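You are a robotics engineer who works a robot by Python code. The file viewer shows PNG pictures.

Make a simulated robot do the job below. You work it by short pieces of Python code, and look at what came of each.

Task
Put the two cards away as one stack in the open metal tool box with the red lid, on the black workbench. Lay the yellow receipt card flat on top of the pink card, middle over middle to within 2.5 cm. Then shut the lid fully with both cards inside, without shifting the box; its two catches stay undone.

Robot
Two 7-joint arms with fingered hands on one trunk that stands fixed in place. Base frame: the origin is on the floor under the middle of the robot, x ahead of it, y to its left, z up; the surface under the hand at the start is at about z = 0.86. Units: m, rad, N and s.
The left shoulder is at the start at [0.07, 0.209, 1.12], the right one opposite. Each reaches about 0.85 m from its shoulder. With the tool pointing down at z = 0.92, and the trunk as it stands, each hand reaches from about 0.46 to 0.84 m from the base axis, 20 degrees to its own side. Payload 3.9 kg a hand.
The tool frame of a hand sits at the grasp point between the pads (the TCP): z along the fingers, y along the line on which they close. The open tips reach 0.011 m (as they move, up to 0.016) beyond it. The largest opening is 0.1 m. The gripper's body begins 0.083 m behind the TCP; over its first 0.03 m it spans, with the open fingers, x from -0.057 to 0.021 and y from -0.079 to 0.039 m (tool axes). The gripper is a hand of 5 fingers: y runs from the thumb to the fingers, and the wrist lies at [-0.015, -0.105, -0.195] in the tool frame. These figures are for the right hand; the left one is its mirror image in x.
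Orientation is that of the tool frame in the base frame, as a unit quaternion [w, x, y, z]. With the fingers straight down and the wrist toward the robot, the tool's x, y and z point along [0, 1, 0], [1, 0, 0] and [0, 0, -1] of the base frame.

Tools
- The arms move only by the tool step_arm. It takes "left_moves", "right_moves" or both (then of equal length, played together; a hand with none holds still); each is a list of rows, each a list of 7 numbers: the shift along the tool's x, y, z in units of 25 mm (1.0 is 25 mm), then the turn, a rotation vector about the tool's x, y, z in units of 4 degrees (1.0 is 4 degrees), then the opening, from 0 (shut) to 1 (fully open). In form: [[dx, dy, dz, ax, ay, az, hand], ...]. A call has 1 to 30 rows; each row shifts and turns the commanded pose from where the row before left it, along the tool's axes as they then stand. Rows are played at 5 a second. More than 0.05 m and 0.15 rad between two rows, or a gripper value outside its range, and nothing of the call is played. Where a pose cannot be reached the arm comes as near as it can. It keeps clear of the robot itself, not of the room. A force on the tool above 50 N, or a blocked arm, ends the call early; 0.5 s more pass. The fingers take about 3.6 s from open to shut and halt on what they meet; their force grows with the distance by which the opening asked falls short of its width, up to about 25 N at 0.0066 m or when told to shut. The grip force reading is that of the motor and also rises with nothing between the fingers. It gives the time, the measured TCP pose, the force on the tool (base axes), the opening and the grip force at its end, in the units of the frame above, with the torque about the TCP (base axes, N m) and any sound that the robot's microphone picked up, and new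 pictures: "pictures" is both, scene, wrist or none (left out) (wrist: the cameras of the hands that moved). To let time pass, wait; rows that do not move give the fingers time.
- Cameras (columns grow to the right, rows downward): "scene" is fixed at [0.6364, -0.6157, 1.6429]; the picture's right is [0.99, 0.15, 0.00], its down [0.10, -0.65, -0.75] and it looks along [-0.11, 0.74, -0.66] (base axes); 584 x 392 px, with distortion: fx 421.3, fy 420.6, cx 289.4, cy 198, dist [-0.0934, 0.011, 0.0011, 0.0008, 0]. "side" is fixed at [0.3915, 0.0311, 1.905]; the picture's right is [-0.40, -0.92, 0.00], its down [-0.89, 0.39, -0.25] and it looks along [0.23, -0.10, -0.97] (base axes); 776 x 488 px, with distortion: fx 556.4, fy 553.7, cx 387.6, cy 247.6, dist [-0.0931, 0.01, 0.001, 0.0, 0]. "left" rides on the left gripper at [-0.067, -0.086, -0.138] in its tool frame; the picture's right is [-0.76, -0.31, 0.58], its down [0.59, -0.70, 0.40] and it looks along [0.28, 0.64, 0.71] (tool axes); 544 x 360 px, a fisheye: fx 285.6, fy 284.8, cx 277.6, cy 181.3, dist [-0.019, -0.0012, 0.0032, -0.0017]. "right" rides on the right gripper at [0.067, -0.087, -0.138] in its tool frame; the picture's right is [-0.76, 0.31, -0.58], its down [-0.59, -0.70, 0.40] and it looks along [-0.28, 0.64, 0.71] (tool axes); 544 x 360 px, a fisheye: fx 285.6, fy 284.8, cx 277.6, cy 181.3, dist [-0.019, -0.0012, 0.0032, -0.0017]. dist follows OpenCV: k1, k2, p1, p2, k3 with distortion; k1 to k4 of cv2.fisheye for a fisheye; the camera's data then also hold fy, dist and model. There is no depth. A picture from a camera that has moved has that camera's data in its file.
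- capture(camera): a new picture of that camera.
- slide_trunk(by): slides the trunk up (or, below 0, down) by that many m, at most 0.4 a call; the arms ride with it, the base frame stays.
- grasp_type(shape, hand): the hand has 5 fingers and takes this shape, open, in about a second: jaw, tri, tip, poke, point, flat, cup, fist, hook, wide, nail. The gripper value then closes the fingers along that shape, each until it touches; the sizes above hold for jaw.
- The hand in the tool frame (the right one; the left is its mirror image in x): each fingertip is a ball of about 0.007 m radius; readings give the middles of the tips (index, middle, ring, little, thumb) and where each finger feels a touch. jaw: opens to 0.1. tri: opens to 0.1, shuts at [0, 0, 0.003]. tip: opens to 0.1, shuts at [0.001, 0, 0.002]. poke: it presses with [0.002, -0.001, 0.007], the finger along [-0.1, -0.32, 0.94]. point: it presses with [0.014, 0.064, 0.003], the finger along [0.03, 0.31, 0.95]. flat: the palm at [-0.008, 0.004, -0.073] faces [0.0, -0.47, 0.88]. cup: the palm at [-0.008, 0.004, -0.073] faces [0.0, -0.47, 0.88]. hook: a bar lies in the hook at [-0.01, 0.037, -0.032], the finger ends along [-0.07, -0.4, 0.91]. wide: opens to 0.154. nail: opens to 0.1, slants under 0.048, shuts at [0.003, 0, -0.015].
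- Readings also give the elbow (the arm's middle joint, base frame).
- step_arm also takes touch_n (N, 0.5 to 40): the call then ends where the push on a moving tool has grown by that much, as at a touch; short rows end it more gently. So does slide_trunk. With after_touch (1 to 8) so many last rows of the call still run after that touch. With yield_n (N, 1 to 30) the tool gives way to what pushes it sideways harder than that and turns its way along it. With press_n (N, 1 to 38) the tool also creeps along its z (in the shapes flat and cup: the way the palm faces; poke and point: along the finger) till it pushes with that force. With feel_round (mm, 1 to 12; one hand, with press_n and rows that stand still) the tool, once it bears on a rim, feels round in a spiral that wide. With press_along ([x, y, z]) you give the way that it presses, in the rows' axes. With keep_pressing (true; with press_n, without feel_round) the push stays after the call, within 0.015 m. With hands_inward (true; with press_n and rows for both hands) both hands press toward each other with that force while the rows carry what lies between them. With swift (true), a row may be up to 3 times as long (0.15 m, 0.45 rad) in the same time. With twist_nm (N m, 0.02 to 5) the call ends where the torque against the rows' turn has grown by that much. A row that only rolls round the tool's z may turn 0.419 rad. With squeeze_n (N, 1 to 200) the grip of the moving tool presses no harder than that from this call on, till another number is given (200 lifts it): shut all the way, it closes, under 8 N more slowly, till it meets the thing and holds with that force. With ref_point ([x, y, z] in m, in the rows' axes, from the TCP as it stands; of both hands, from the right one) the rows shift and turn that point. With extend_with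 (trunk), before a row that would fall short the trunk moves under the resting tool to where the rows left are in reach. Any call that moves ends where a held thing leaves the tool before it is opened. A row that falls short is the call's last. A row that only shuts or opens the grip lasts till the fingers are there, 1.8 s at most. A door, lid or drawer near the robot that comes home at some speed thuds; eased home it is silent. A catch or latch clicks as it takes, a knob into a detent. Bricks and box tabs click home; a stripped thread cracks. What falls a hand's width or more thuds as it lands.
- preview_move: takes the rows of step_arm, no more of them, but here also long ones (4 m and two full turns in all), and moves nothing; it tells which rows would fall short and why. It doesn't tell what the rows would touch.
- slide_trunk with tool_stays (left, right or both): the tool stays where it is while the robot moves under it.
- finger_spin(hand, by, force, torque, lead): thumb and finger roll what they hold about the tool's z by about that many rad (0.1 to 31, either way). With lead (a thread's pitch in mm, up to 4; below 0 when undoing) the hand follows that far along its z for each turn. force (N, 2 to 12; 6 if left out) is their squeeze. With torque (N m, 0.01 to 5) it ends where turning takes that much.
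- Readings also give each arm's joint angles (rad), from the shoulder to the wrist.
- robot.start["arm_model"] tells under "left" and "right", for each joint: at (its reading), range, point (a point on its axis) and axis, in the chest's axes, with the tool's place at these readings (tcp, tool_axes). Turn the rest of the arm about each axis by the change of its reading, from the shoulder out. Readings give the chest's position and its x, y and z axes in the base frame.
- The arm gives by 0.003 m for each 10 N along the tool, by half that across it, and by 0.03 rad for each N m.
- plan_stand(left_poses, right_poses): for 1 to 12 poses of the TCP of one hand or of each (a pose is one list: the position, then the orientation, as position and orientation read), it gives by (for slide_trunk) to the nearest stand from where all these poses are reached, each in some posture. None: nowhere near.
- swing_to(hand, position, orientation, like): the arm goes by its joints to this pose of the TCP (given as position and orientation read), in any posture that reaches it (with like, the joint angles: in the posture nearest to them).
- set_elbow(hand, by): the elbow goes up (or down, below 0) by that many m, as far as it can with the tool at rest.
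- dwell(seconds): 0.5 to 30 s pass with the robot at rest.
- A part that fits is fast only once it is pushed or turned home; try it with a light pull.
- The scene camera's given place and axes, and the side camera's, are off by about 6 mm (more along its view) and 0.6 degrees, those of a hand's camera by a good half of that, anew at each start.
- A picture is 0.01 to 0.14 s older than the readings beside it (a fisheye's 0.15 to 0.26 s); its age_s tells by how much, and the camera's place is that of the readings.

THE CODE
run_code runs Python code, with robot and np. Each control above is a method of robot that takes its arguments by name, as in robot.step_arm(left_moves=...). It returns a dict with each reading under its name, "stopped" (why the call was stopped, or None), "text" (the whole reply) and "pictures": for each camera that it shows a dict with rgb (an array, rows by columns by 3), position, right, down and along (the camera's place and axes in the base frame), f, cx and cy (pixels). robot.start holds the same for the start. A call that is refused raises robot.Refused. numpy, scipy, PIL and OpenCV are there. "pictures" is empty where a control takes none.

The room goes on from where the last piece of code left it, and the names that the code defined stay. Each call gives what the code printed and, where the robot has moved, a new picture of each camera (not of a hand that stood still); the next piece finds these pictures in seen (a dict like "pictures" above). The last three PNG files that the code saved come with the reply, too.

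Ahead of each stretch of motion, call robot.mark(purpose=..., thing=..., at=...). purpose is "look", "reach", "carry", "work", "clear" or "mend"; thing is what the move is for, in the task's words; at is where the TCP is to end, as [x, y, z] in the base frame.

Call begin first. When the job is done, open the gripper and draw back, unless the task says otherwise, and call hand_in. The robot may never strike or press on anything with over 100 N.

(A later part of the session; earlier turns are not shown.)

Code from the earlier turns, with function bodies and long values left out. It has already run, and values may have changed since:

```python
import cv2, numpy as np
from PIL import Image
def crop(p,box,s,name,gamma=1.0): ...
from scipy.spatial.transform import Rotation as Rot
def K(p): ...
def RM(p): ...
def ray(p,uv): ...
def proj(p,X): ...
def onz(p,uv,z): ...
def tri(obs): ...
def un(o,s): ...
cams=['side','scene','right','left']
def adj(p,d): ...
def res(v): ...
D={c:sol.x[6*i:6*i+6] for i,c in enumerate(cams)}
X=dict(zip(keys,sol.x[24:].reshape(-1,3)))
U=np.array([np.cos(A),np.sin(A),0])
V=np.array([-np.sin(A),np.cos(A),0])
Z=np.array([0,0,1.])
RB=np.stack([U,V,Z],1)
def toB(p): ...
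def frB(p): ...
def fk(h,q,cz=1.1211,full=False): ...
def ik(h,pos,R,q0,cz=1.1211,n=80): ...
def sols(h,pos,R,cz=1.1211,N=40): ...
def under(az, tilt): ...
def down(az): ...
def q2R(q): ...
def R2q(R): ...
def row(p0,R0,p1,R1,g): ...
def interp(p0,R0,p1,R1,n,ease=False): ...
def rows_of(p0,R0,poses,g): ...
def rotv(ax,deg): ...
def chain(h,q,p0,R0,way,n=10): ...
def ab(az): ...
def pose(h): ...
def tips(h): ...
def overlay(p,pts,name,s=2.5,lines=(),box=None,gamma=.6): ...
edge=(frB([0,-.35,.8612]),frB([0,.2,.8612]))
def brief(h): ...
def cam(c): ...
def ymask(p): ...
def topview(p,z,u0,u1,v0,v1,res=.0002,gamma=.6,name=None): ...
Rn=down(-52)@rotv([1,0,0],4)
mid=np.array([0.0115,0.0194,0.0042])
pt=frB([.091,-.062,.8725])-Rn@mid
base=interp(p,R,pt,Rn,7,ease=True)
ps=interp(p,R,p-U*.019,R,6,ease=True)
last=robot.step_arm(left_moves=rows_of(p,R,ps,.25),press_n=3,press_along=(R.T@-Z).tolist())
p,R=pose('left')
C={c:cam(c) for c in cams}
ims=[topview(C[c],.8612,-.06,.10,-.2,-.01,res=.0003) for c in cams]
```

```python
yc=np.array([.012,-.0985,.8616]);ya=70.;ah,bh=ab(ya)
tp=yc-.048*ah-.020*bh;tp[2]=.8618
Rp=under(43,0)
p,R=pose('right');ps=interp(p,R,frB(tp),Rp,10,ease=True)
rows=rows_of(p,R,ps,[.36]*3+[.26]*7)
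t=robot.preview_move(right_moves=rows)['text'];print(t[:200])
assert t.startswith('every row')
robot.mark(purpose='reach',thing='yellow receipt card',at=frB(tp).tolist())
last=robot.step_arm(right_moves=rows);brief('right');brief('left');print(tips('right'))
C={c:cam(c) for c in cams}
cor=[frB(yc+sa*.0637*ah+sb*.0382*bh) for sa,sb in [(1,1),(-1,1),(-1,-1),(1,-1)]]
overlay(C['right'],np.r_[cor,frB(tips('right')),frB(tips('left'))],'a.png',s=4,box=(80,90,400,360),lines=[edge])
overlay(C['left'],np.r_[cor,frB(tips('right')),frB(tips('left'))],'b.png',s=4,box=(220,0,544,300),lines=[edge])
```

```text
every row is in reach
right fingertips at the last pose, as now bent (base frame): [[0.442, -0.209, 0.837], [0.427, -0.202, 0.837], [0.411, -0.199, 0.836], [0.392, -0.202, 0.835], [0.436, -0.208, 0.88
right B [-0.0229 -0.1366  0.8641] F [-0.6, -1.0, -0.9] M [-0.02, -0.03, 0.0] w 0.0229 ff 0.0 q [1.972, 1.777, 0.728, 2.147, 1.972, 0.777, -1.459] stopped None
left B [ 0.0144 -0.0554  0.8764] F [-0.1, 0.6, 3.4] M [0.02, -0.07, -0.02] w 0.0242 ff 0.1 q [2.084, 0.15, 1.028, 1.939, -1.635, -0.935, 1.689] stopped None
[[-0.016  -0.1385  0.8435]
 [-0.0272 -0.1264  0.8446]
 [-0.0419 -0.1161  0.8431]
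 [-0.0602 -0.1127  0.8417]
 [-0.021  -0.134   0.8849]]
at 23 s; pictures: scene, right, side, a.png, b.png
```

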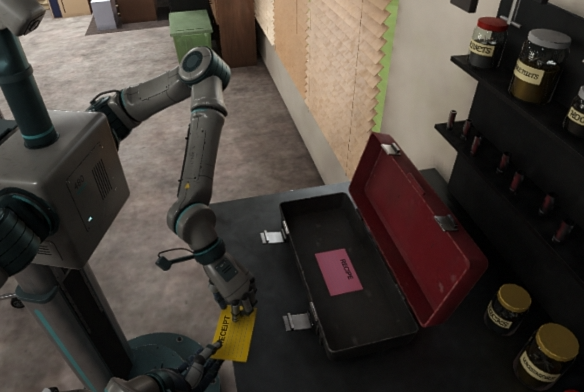

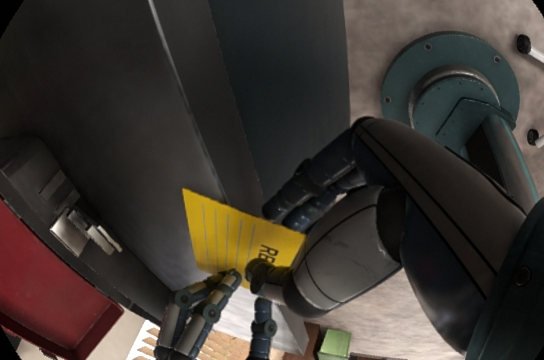

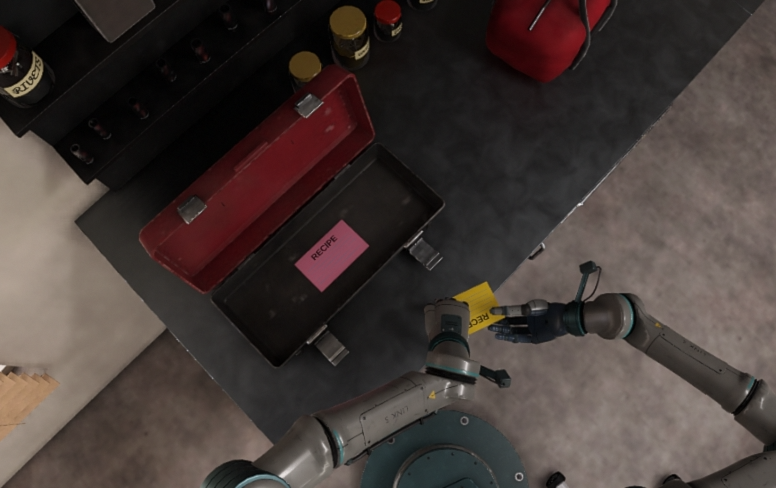

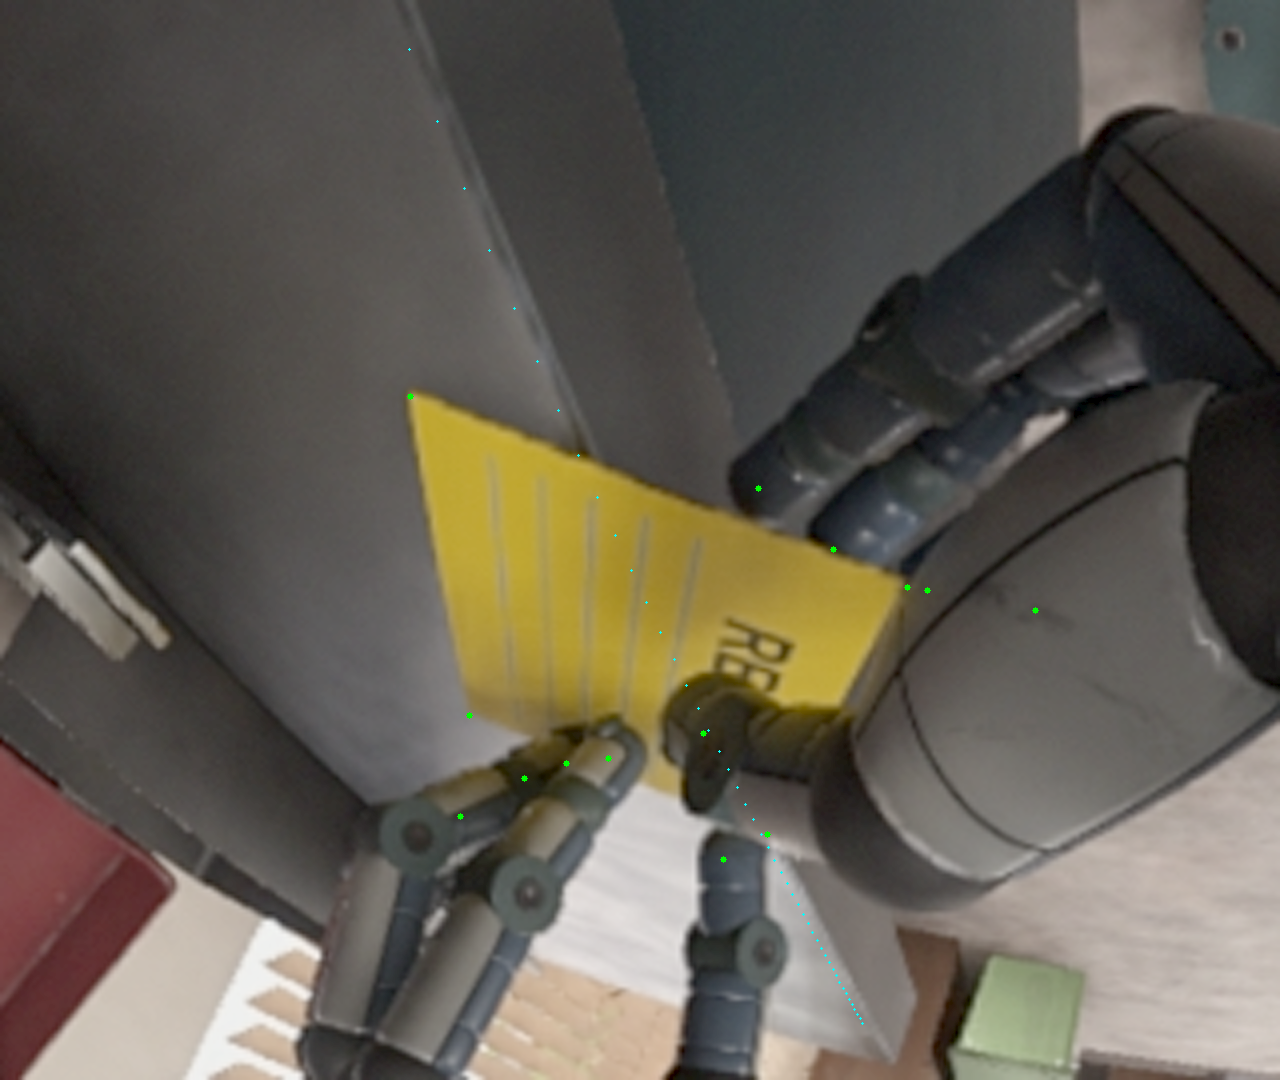

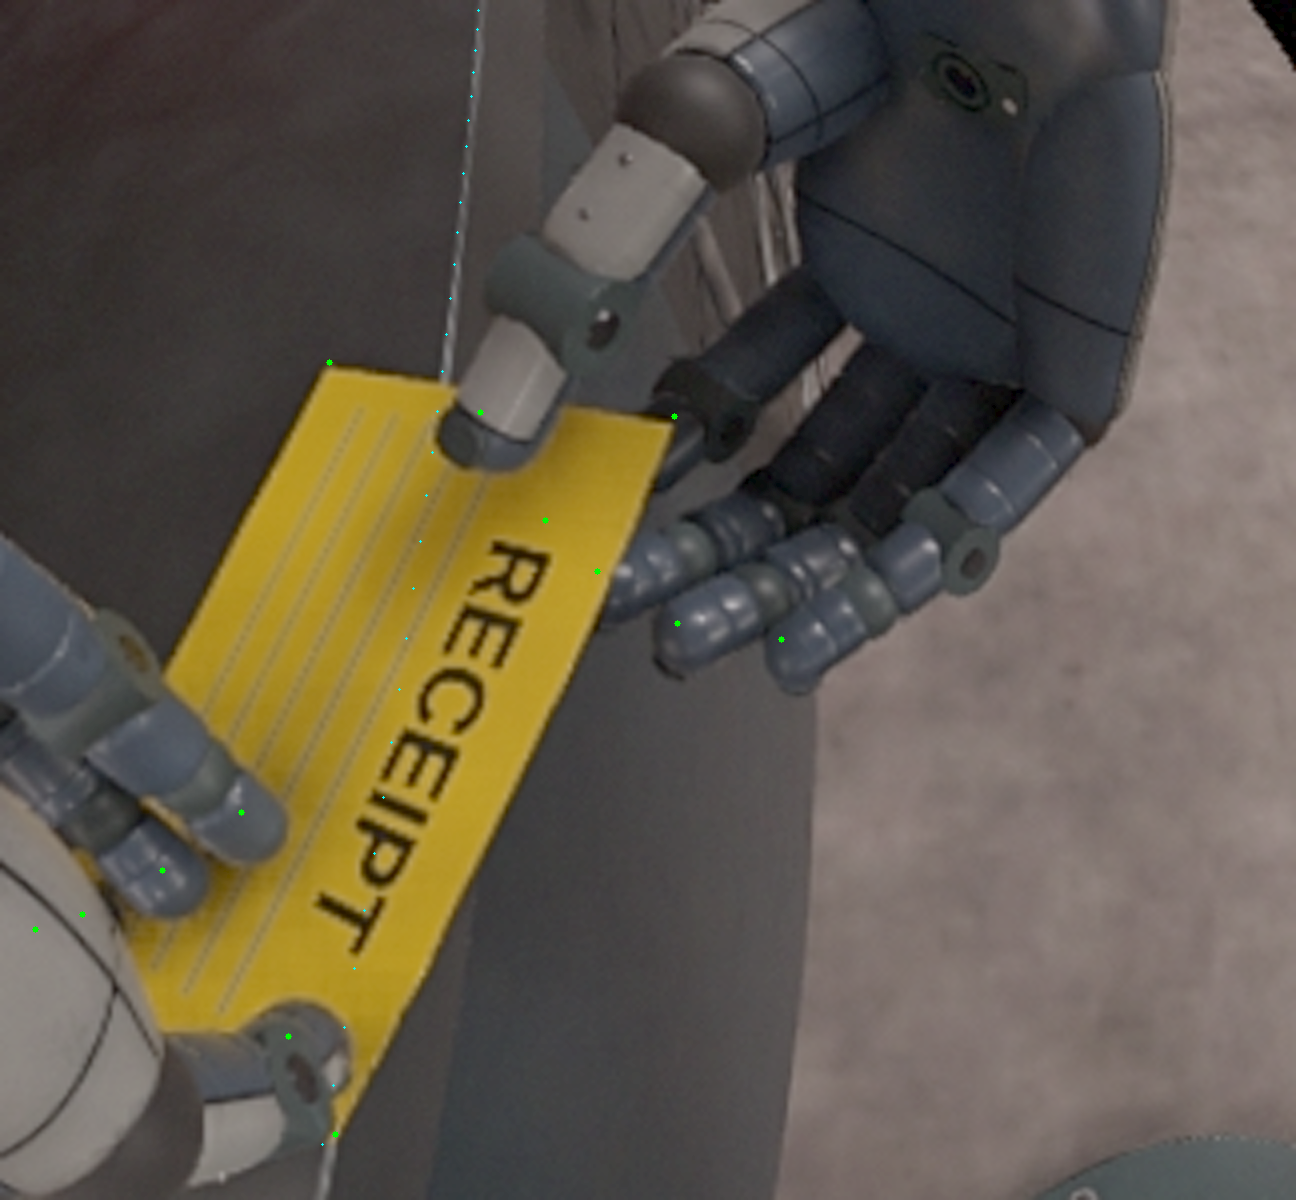

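```python
p,R=pose('right')
ps=[(p-Z*.001,R)]*3
last=robot.step_arm(right_moves=rows_of(p,R,ps,0.),squeeze_n=8);brief('right');brief('left');print(tips('right'));print(last['right_fingertips'],last.get('right_touch'))
C={c:cam(c) for c in cams}
overlay(C['right'],np.r_[cor,frB(tips('right')),frB(tips('left'))],'a.png',s=4,box=(80,90,400,360),lines=[edge])
overlay(C['left'],np.r_[cor,frB(tips('right')),frB(tips('left'))],'b.png',s=4,box=(220,0,544,300),lines=[edge])
```

```text
right B [-0.0223 -0.1358  0.8613] F [-0.3, -1.6, -0.1] M [-0.05, -0.03, 0.0] w 0.0034 ff 0.0 q [1.974, 1.77, 0.721, 2.145, 1.977, 0.768, -1.457] stopped None
left B [ 0.0144 -0.0554  0.8765] F [0.2, 1.4, 3.2] M [-0.01, -0.09, -0.01] w 0.0242 ff 0.1 q [2.084, 0.15, 1.028, 1.939, -1.635, -0.935, 1.689] stopped None
[[-0.0166 -0.1387  0.8534]
 [-0.0265 -0.1243  0.8539]
 [-0.0412 -0.1164  0.8541]
 [-0.0603 -0.1126  0.8528]
 [-0.0197 -0.1334  0.8692]]
[[0.006, 0.0079, 0.0022], [-0.0113, 0.0074, 0.0048], [-0.0271, 0.0072, -0.0006], [-0.0429, 0.0084, -0.0121], [0.0, -0.0079, 0.0035]] [None, [-0.0109, 0.0005, 0.0054], None, None, [0.0006, -0.0019, 0.0028]]
at 24 s; pictures: scene, right, side, a.png, b.png
```

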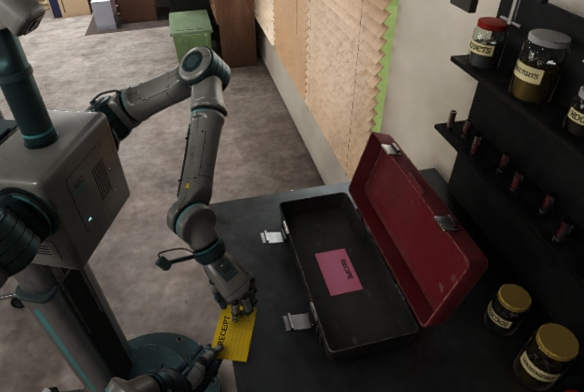

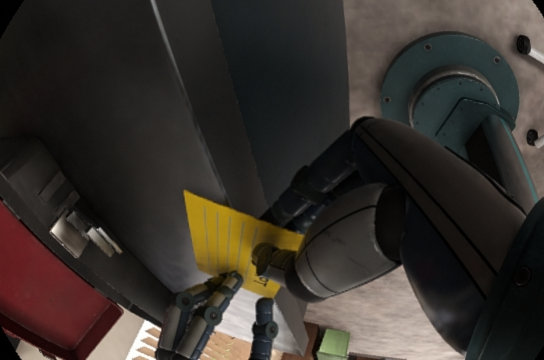

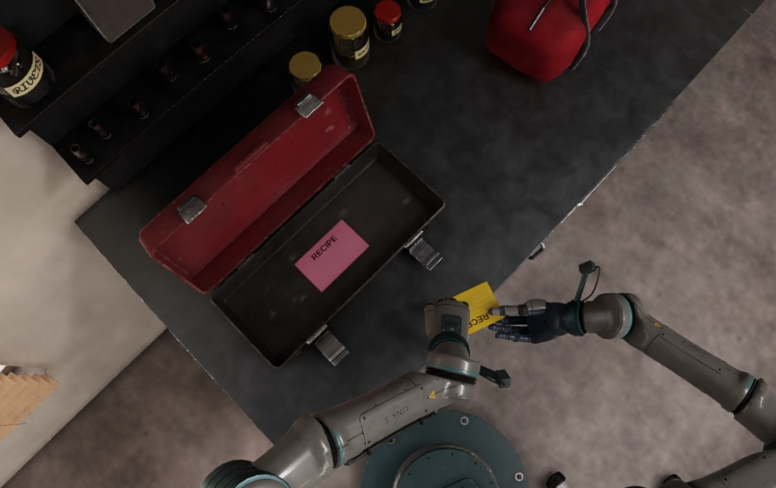

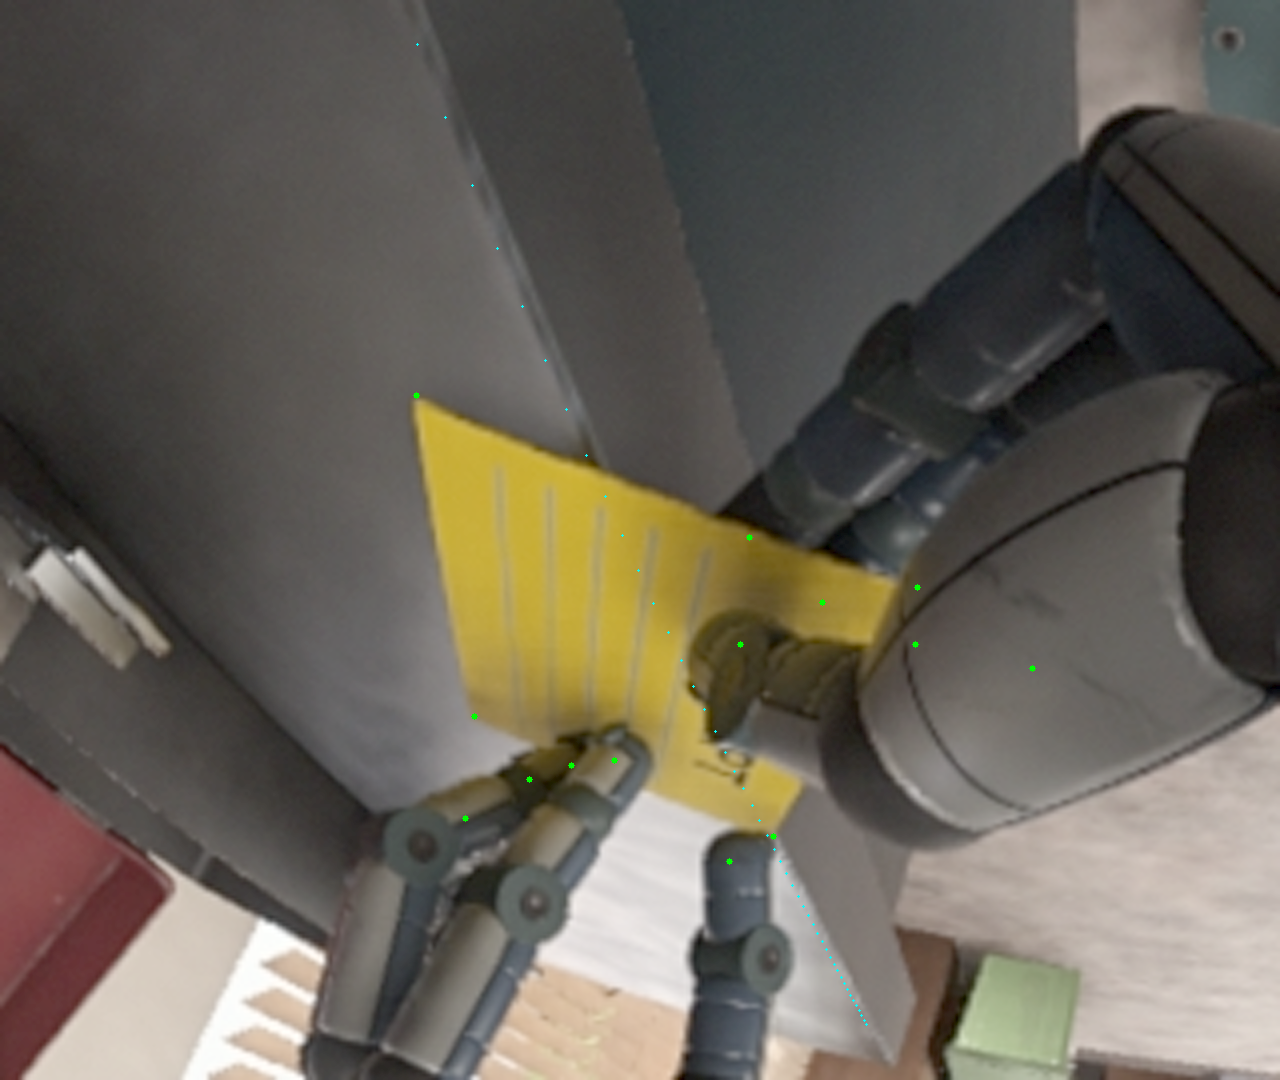

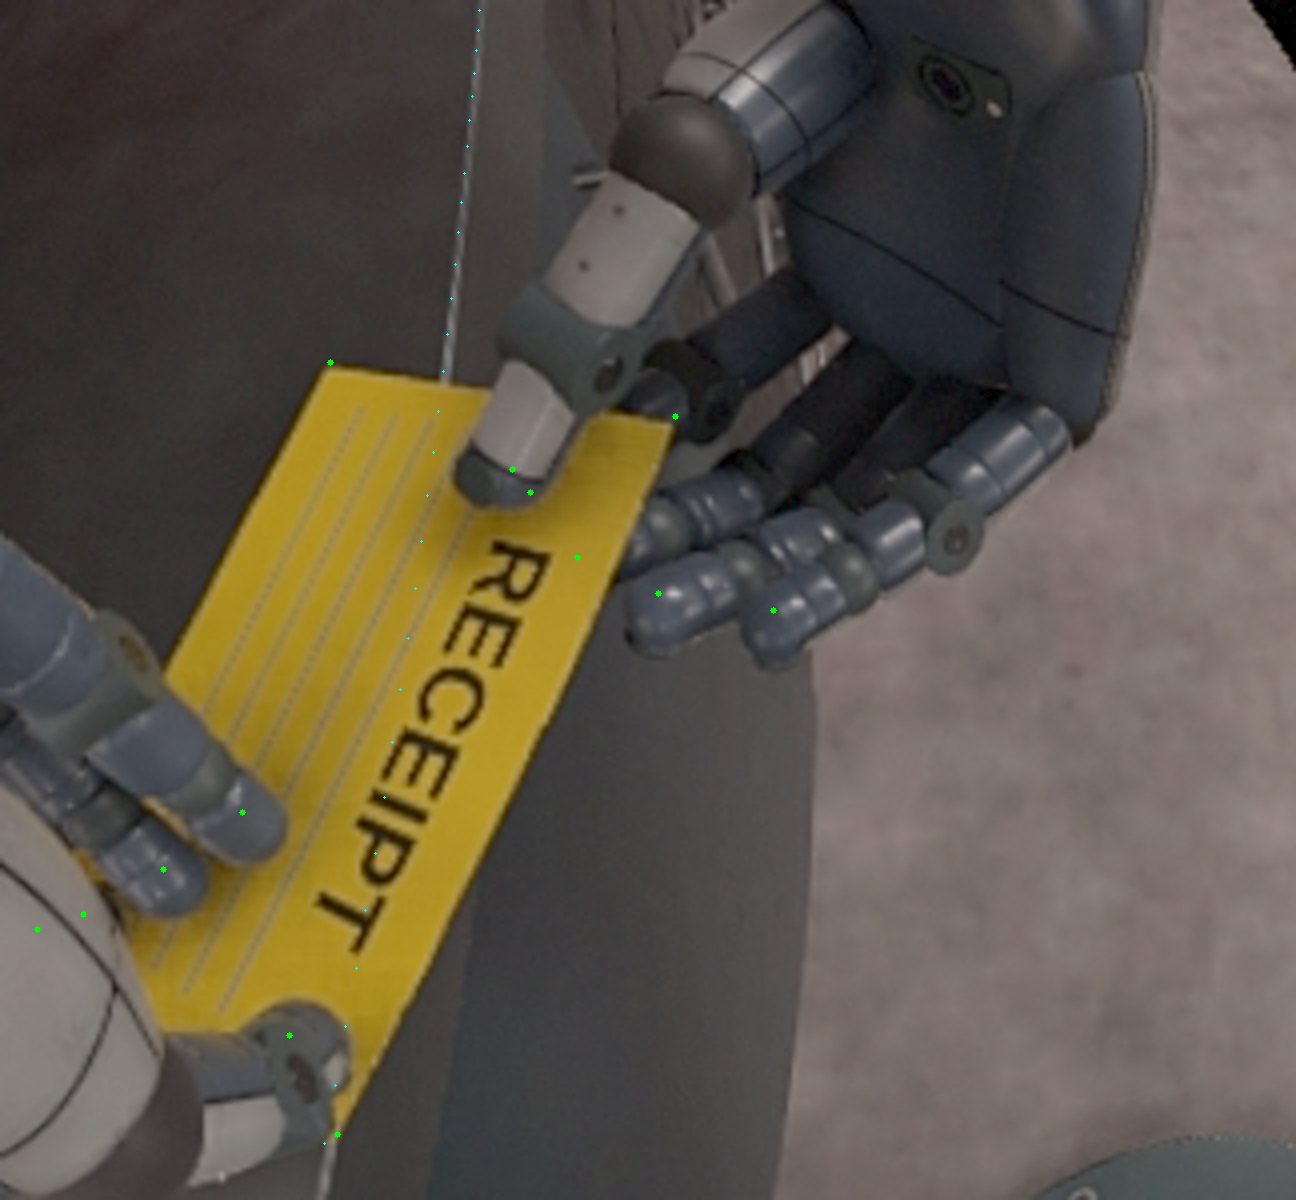

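```python
def bez(ctrl,R0,R1,n,ease=.6,rs=(0,1)):
    from math import comb
    rv=Rot.from_matrix(R0.T@R1).as_rotvec();m=len(ctrl)-1;out=[]
    for i in range(1,n+1):
        s=i/n;s=(1-ease)*s+ease*(3*s*s-2*s**3)
        t=np.clip((s-rs[0])/(rs[1]-rs[0]),0,1)
        out.append((sum(comb(m,k)*(1-s)**(m-k)*s**k*np.array(c) for k,c in enumerate(ctrl)),R0@Rot.from_rotvec(rv*t).as_matrix()))
    return out
p,R=pose('left');pw=frB([.17,.22,1.10]);Rw=down(-25)
ps=[(p,R)]*2+bez([p,p+Z*.13,pw],R,Rw,14,rs=(.1,1))
rowsL=rows_of(p,R,ps,[.25]*6+[.6]*10);rowsR=[[0,0,0,0,0,0,0.]]*len(rowsL)
t=robot.preview_move(left_moves=rowsL)['text'];print(t[:100]);assert t.startswith('every row')
robot.mark(purpose='clear',thing='yellow receipt card',at=pw.tolist())
last=robot.step_arm(left_moves=rowsL,right_moves=rowsR);brief('right');brief('left');print(last['right_fingertips'],last.get('right_touch'))
C={c:cam(c) for c in cams}
overlay(C['right'],np.r_[cor,frB(tips('right'))],'a.png',s=4,box=(80,90,400,360),lines=[edge])
```

```text
every row is in reach
left fingertips at the last pose, as now bent (base frame): [[0.498, 0.186, 1.
right B [-0.022  -0.136   0.8613] F [-1.2, -0.1, -0.8] M [0.0, -0.02, 0.01] w 0.0002 ff 7.8 q [1.974, 1.772, 0.724, 2.145, 1.976, 0.771, -1.456] stopped None
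left B [0.1693 0.2216 1.0959] F [0.1, 0.9, 0.0] M [0.0, -0.02, 0.0] w 0.06 ff 0.0 q [2.71, 1.133, 0.888, 2.159, -1.077, -1.475, 1.328] stopped None
[[0.0073, 0.0054, 0.003], [-0.0119, 0.0059, 0.004], [-0.027, 0.0008, -0.0003], [-0.0428, 0.0035, -0.0131], [0.0, -0.0073, 0.0024]] [[0.0065, 0.0009, 0.0023], [-0.0119, 0.0003, 0.0038], None, None, [0.0007, -0.0016, 0.003]]
at 28 s; pictures: scene, right, left, side, a.png
```

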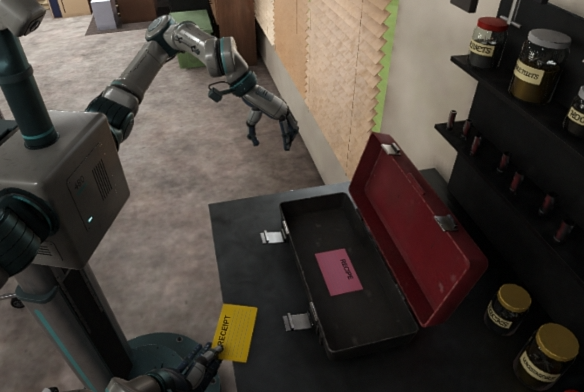

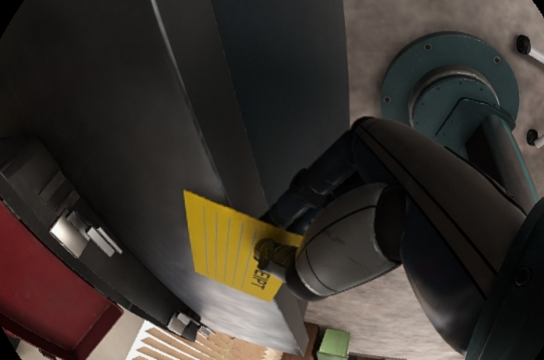

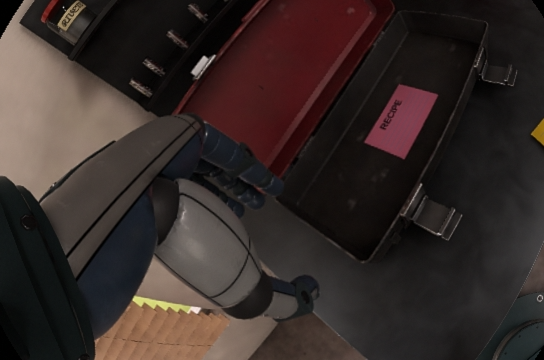

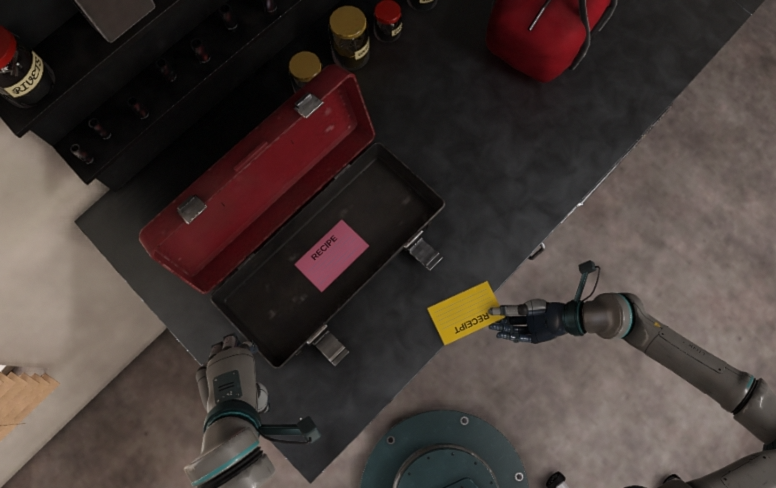

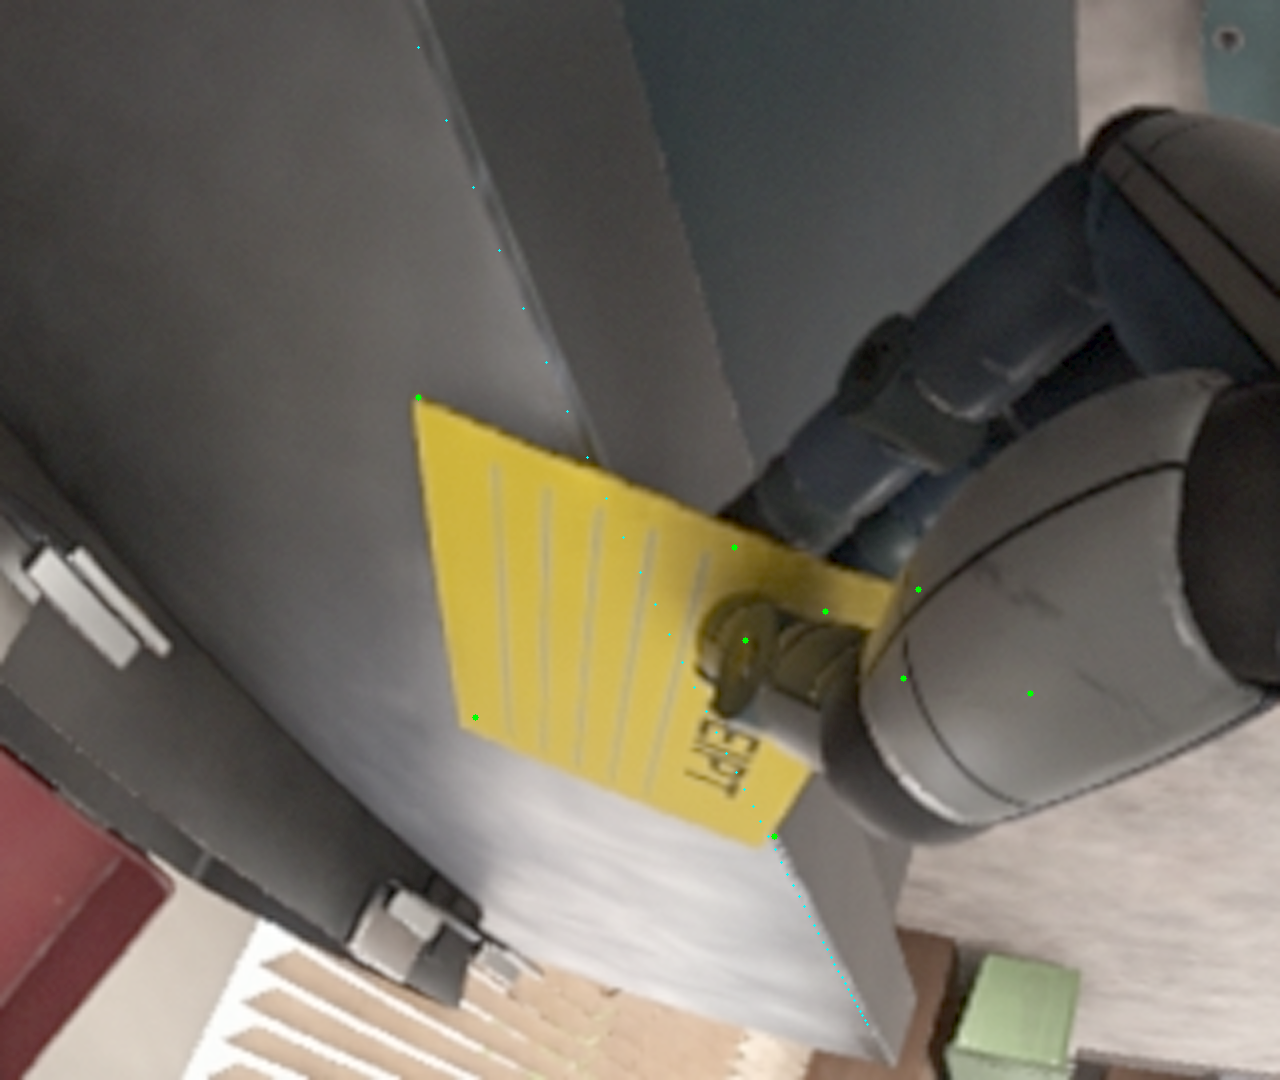

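```python
pg,Rg=pose('right');corT=(np.array(cor)-pg)@Rg;print(corT)
HP=np.array([(0.012,0.028,-0.075),(-0.008,0.03,-0.072),(-0.028,0.028,-0.075),(-0.047,0.02,-0.08),(0.009,0.036,-0.033),(-0.009,0.042,-0.03),(-0.027,0.038,-0.033),(-0.045,0.03,-0.043)])
overlay(C['side'],np.r_[pg+HP@Rg.T,frB(tips('right'))],'a.png',s=9,box=(470,270,600,360))
overlay(C['scene'],np.r_[pg+HP@Rg.T,frB(tips('right'))],'b.png',s=9,box=(130,310,260,392))
overlay(C['right'],np.r_[pg+HP@Rg.T,frB(tips('right'))],'c.png',s=5,box=(220,90,440,300))
pl_,Rl_=pose('left');cl=C['left'];Rc=Rl_.T@RM(cl);pc=Rl_.T@(cl['position']-pl_)
_,Ro=fk('left',[2.084,0.15,1.028,1.939,-1.635,-0.935,1.689]);po=frB([0.0144,-0.0554,0.8765])
old=dict(cl);old['position']=po+Ro@pc;old['right'],old['down'],old['along']=(Ro@Rc).T
print((proj(old,pg+HP@Rg.T)-[220,0]+.5)*4)
```

```text
[[ 0.0004 -0.0003  0.1246]
 [ 0.0587 -0.0003  0.0113]
 [-0.0092 -0.0003 -0.0237]
 [-0.0675 -0.0003  0.0896]]
[[ 812.3053  290.9291]
 [ 875.2085  354.6198]
 [ 958.5814  394.2927]
 [1049.6254  410.6763]
 [ 694.2508  447.1141]
 [ 748.5679  522.7211]
 [ 817.3385  558.4956]
 [ 916.3143  563.4448]]
at 28 s; pictures: a.png, b.png, c.png
```

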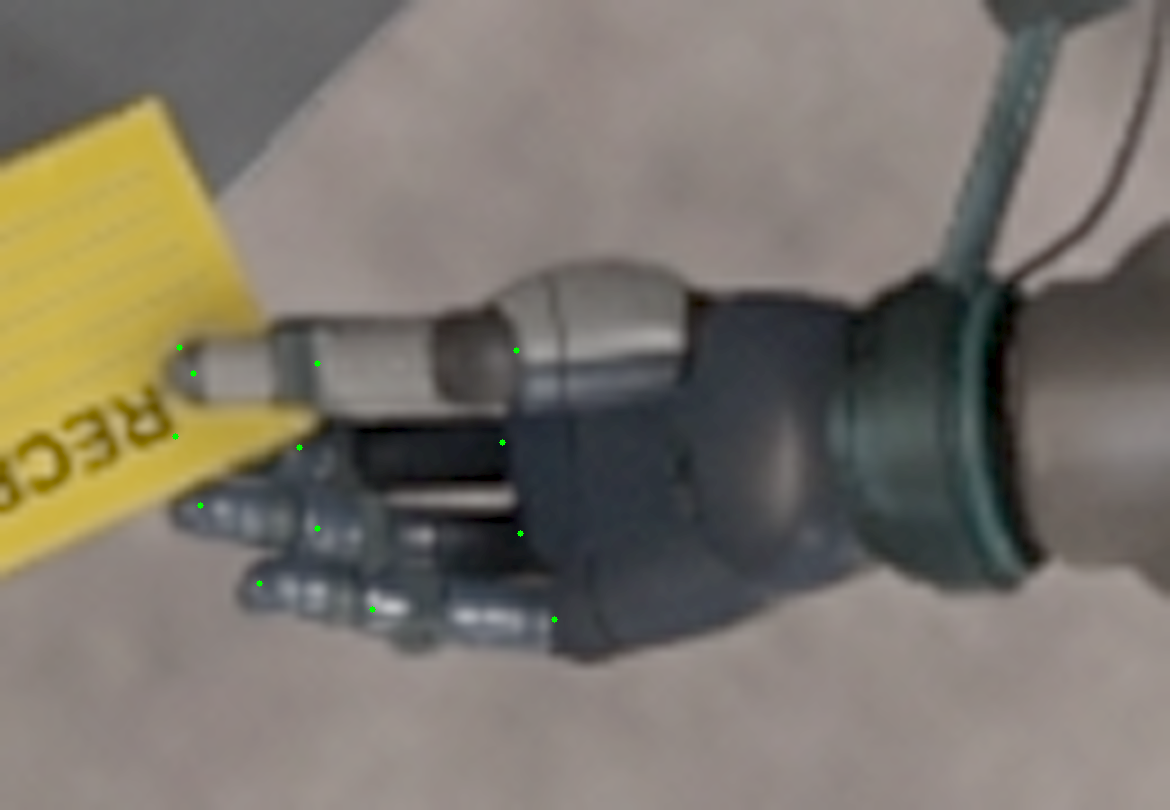

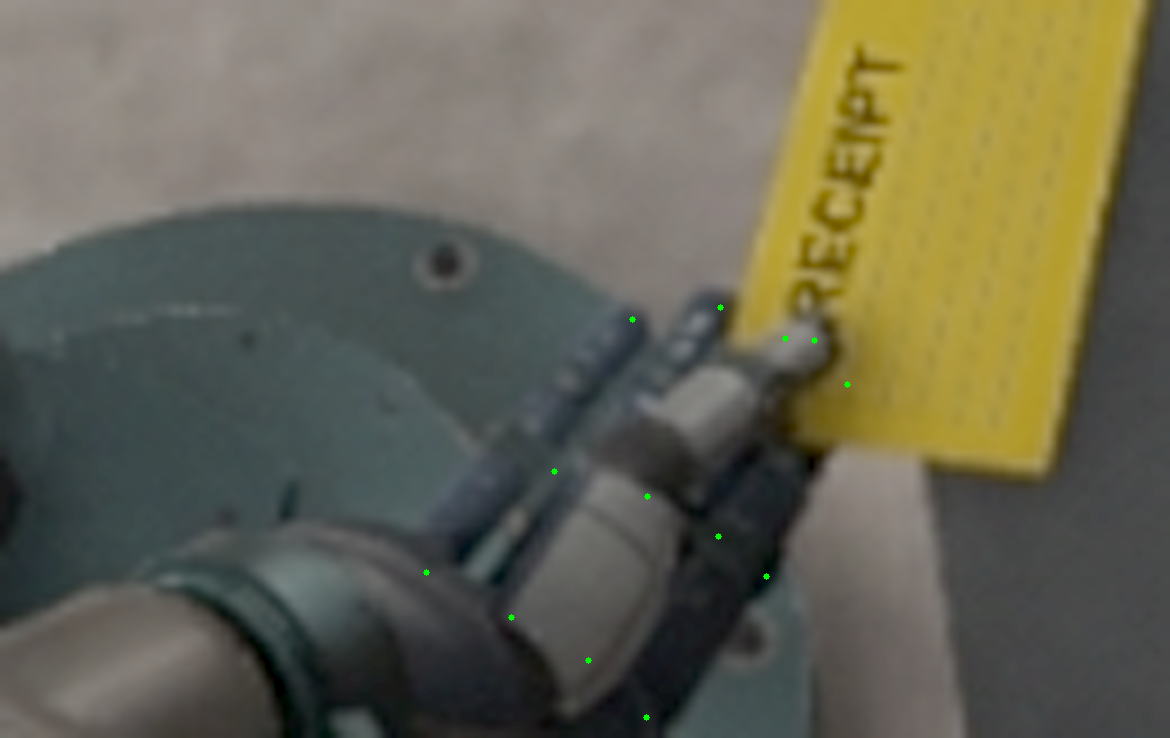

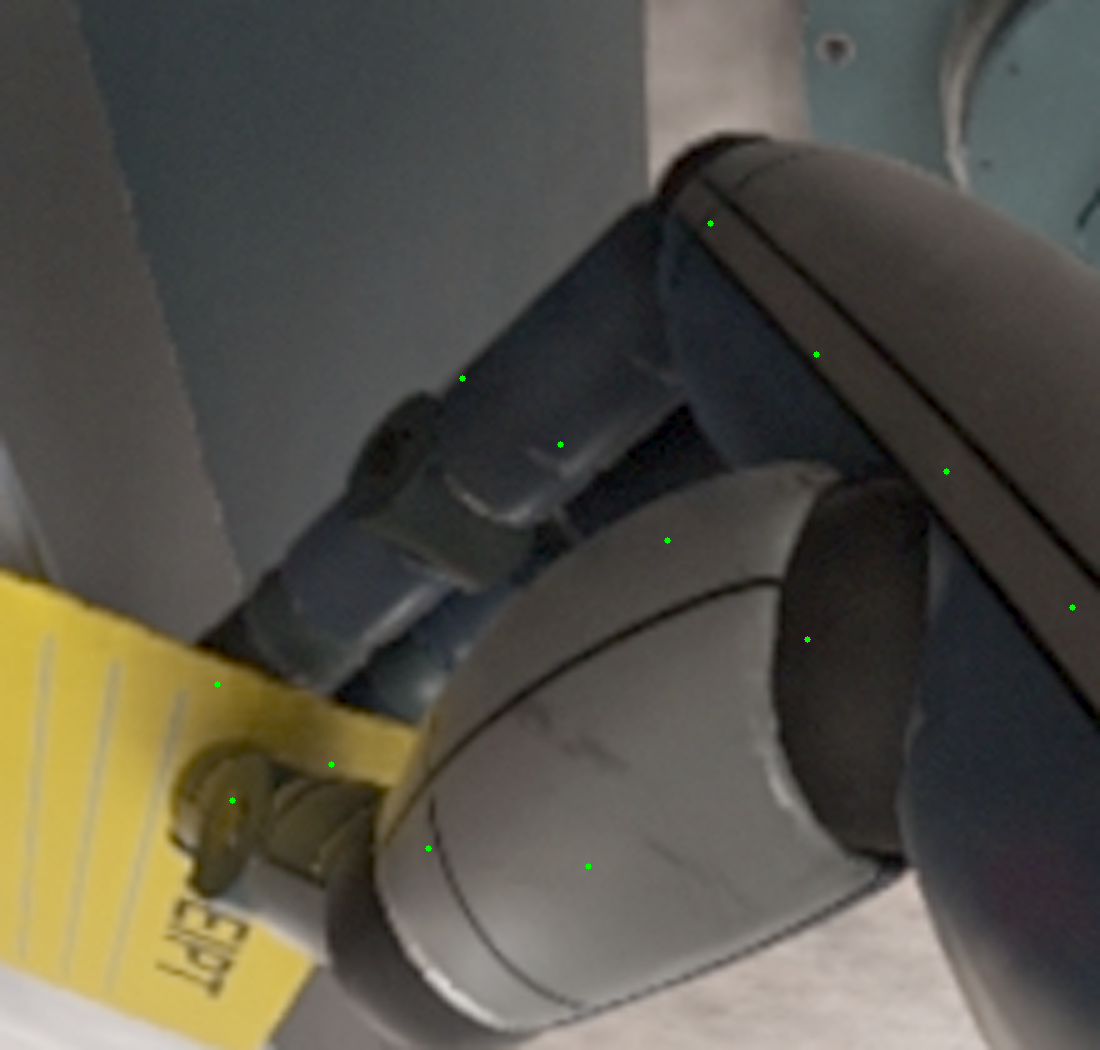

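```python
HP=np.array([(0.012,0.028,-0.075),(-0.008,0.03,-0.075),(-0.028,0.027,-0.078),(-0.047,0.02,-0.083),(0.008,0.027,-0.034),(-0.009,0.035,-0.038),(-0.027,0.028,-0.042),(-0.046,0.02,-0.049),(0.006,0.012,0.002),(-0.011,0.012,0.004),(-0.027,0.012,0),(-0.043,0.013,-0.012)])
HS=np.vstack([np.linspace(HP[i],HP[i+4],6) for i in range(8)])
pc_=np.mean([toB(X[k]) for k in ['pFL','pFR','pNR','pNL']],0);print(pc_)
def place(th,corT,du=0.,dv=0.,dz=0.):
    a=(corT[0]+corT[3]-corT[1]-corT[2]);a/=np.linalg.norm(a);b=corT[0]+corT[1]-corT[2]-corT[3];b-=a*(a@b);b/=np.linalg.norm(b)
    Mt=np.stack([b,a,np.cross(b,a)],1);R=rotv(U,-th)@RB@Mt.T
    return frB(pc_+[du,.0637+dv,dz])-R@(corT[0]+corT[3])/2,R
def clear(p,R):
    b=toB(p+HS@R.T);d=np.hypot(np.maximum(abs(b[:,0]-.184)-.004,0),np.maximum(b[:,2]-.912,0))-.009
    return d.min().round(4),b[d.argmin()],(b[:,2].min()-.009-.865).round(4)
for th in [30,35,38,42]:
    p,R=place(th,corT);q,e=ik('right',p,R,last['right_joint angles']);print(th,toB(p),clear(p,R),q,e,'cam',toB(p+R@[.067,-.087,-.138]))
ph,Rh=place(37,corT,dz=.02)
p,R=pose('right')
ps=bez([p,p+Z*.16,ph+Z*.12-U*.03-V*.02,ph],R,Rh,24,rs=(.08,.9))
for pp,RR in ps[::2]: print(toB(pp),toB(pp+corT@RR.T)[0],toB(pp+corT@RR.T)[3],clear(pp,RR)[0],clear(pp,RR)[2])
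rows=rows_of(p,R,ps,0.)
print(robot.preview_move(right_moves=rows)['text'][:300])
```

```text
[0.2728 0.0005 0.8653]
30 [ 0.2536 -0.0318  0.9203] (np.float64(-0.0057), array([ 0.1903, -0.0613,  0.9143]), np.float64(0.0298)) [ 1.9317  0.4639  0.9331  1.3406  2.0574  0.8939 -1.2865] 4.5482620143613e-05 cam [ 0.2501 -0.1211  1.0724]
35 [ 0.2536 -0.0266  0.9285] (np.float64(0.0033), array([ 0.1942, -0.0506,  0.9225]), np.float64(0.0376)) [ 1.9732  0.4357  0.9309  1.37    1.9404  0.9218 -1.1914] 6.822916954437947e-05 cam [ 0.2501 -0.1023  1.0877]
38 [ 0.2536 -0.0232  0.9331] (np.float64(0.0081), array([ 0.1982, -0.0416,  0.9257]), np.float64(0.0421)) [ 1.9955  0.4163  0.9313  1.3847  1.8728  0.9446 -1.1404] 9.832919101448591e-05 cam [ 0.2501 -0.0905  1.0961]
42 [ 0.2536 -0.0182  0.9391] (np.float64(0.0137), array([ 0.2021, -0.0315,  0.9297]), np.float64(0.0479)) [ 2.0219  0.3872  0.9335  1.4     1.7868  0.9814 -1.0805] 7.737019110371657e-07 cam [ 0.2501 -0.074   1.1063]
[-0.0218 -0.1359  0.8706] [ 0.07   -0.0516  0.8709] [-0.0018 -0.0255  0.8709] 0.1872 -0.0384
[-0.018  -0.1345  0.8958] [ 0.0737 -0.0502  0.8961] [ 0.0019 -0.0241  0.8961] 0.1835 -0.0132
[-0.0069 -0.1303  0.9259] [ 0.0823 -0.0435  0.9206] [ 0.0098 -0.0195  0.92  ] 0.1724 0.0184
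[ 0.014  -0.1224  0.9567] [ 0.0999 -0.033   0.9442] [ 0.0265 -0.0118  0.9428] 0.1548 0.0512
[ 0.045  -0.1107  0.984 ] [ 0.1269 -0.0191  0.9633] [ 0.0527 -0.001   0.9615] 0.134 0.0812
[ 0.0836 -0.0958  1.0045] [ 0.1612 -0.0029  0.975 ] [0.0862 0.0118 0.9729] 0.113 0.1047
[ 0.1258 -0.0794  1.0159] [0.1987 0.014  0.9774] [0.1231 0.0252 0.9753] 0.0961 0.1195
[ 0.1664 -0.0631  1.0173] [0.2347 0.0298 0.9701] [0.1587 0.0375 0.9683] 0.084 0.1244
[ 0.2011 -0.0489  1.0094] [0.2649 0.0428 0.9541] [0.1886 0.0473 0.9529] 0.0714 0.1184
[ 0.227  -0.0377  0.9944] [0.2867 0.0521 0.9321] [0.2103 0.0537 0.9316] 0.0573 0.1034
[ 0.2433 -0.03    0.976 ] [0.3007 0.0584 0.9097] [0.2243 0.0584 0.9097] 0.0406 0.085
[ 0.2516 -0.0256  0.9585] [0.309  0.0629 0.8922] [0.2326 0.0629 0.8922] 0.0276 0.0675
every row is in reach
right fingertips at the last pose, as now bent (base frame): [[0.657, -0.005, 0.948], [0.639, -0.003, 0.941], [0.623, -0.003, 0.943], [0.606, -0.015, 0.944], [0.647, 0.003, 0.956]]
at 28 s; pictures: scene, side
```

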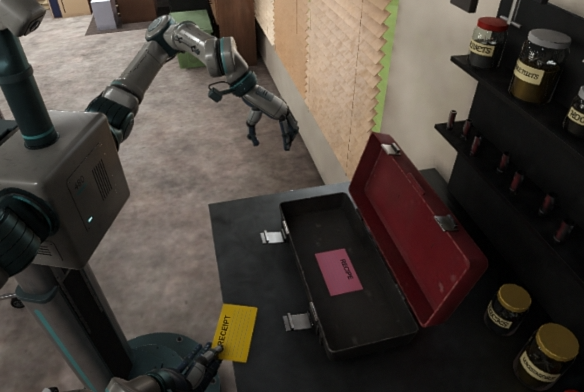

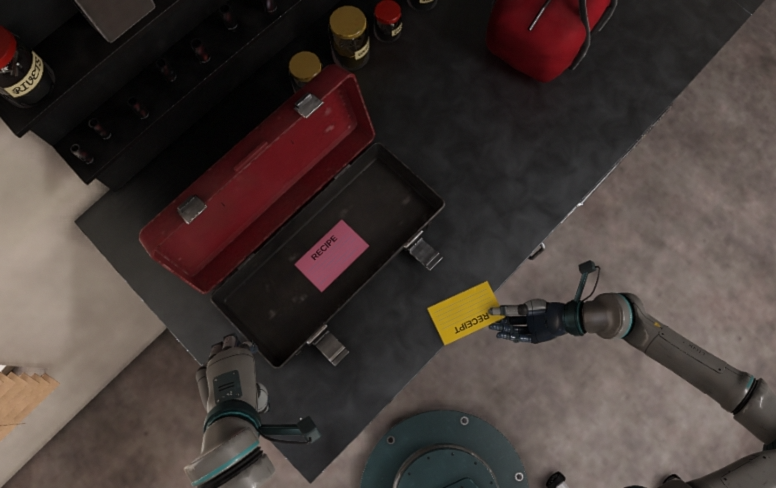

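```python
ph,Rh=place(39,corT,dz=.018)
p,R=pose('right')
ps=bez([p,p+Z*.17,ph+Z*.11-U*.03-V*.02,ph],R,Rh,22,rs=(.08,.92))
robot.mark(purpose='carry',thing='yellow receipt card',at=(ph-Z*.018).tolist())
last=robot.step_arm(right_moves=rows_of(p,R,ps,0.));brief('right');print(last['right_fingertips'],last.get('right_touch'))
C={c:cam(c) for c in cams}
p,R=pose('right');cw=p+corT@R.T;print(toB(cw))
pk=[X[k] for k in ['pFL','pFR','pNR','pNL']]
overlay(C['right'],np.r_[cw,pk],'a.png',s=3,box=(40,0,440,360))
overlay(C['left'],np.r_[cw,pk],'b.png',s=5,box=(300,0,544,220))
overlay(C['scene'],np.r_[cw,pk],'c.png',s=5,box=(220,130,450,340))
```

```text
right B [ 0.2515 -0.0215  0.9533] F [0.3, -1.3, -0.5] M [-0.01, 0.01, 0.05] w 0.0002 ff 8.6 q [1.948, 0.468, 1.079, 1.391, 1.695, 1.08, -1.124] stopped None
[[0.0053, 0.0049, 0.0009], [-0.0099, 0.0047, 0.003], [-0.027, 0.0008, -0.0003], [-0.0428, 0.0035, -0.0131], [-0.0003, -0.0079, 0.0033]] [[0.005, -0.0002, 0.0025], [-0.0101, -0.0001, 0.0037], None, None, [0.0, -0.0025, 0.0038]]
[[ 0.3087  0.065   0.8843]
 [ 0.3089 -0.0343  0.964 ]
 [ 0.2325 -0.0344  0.9641]
 [ 0.2323  0.0649  0.8843]]
at 32 s; pictures: scene, right, side, a.png, b.png, c.png
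```

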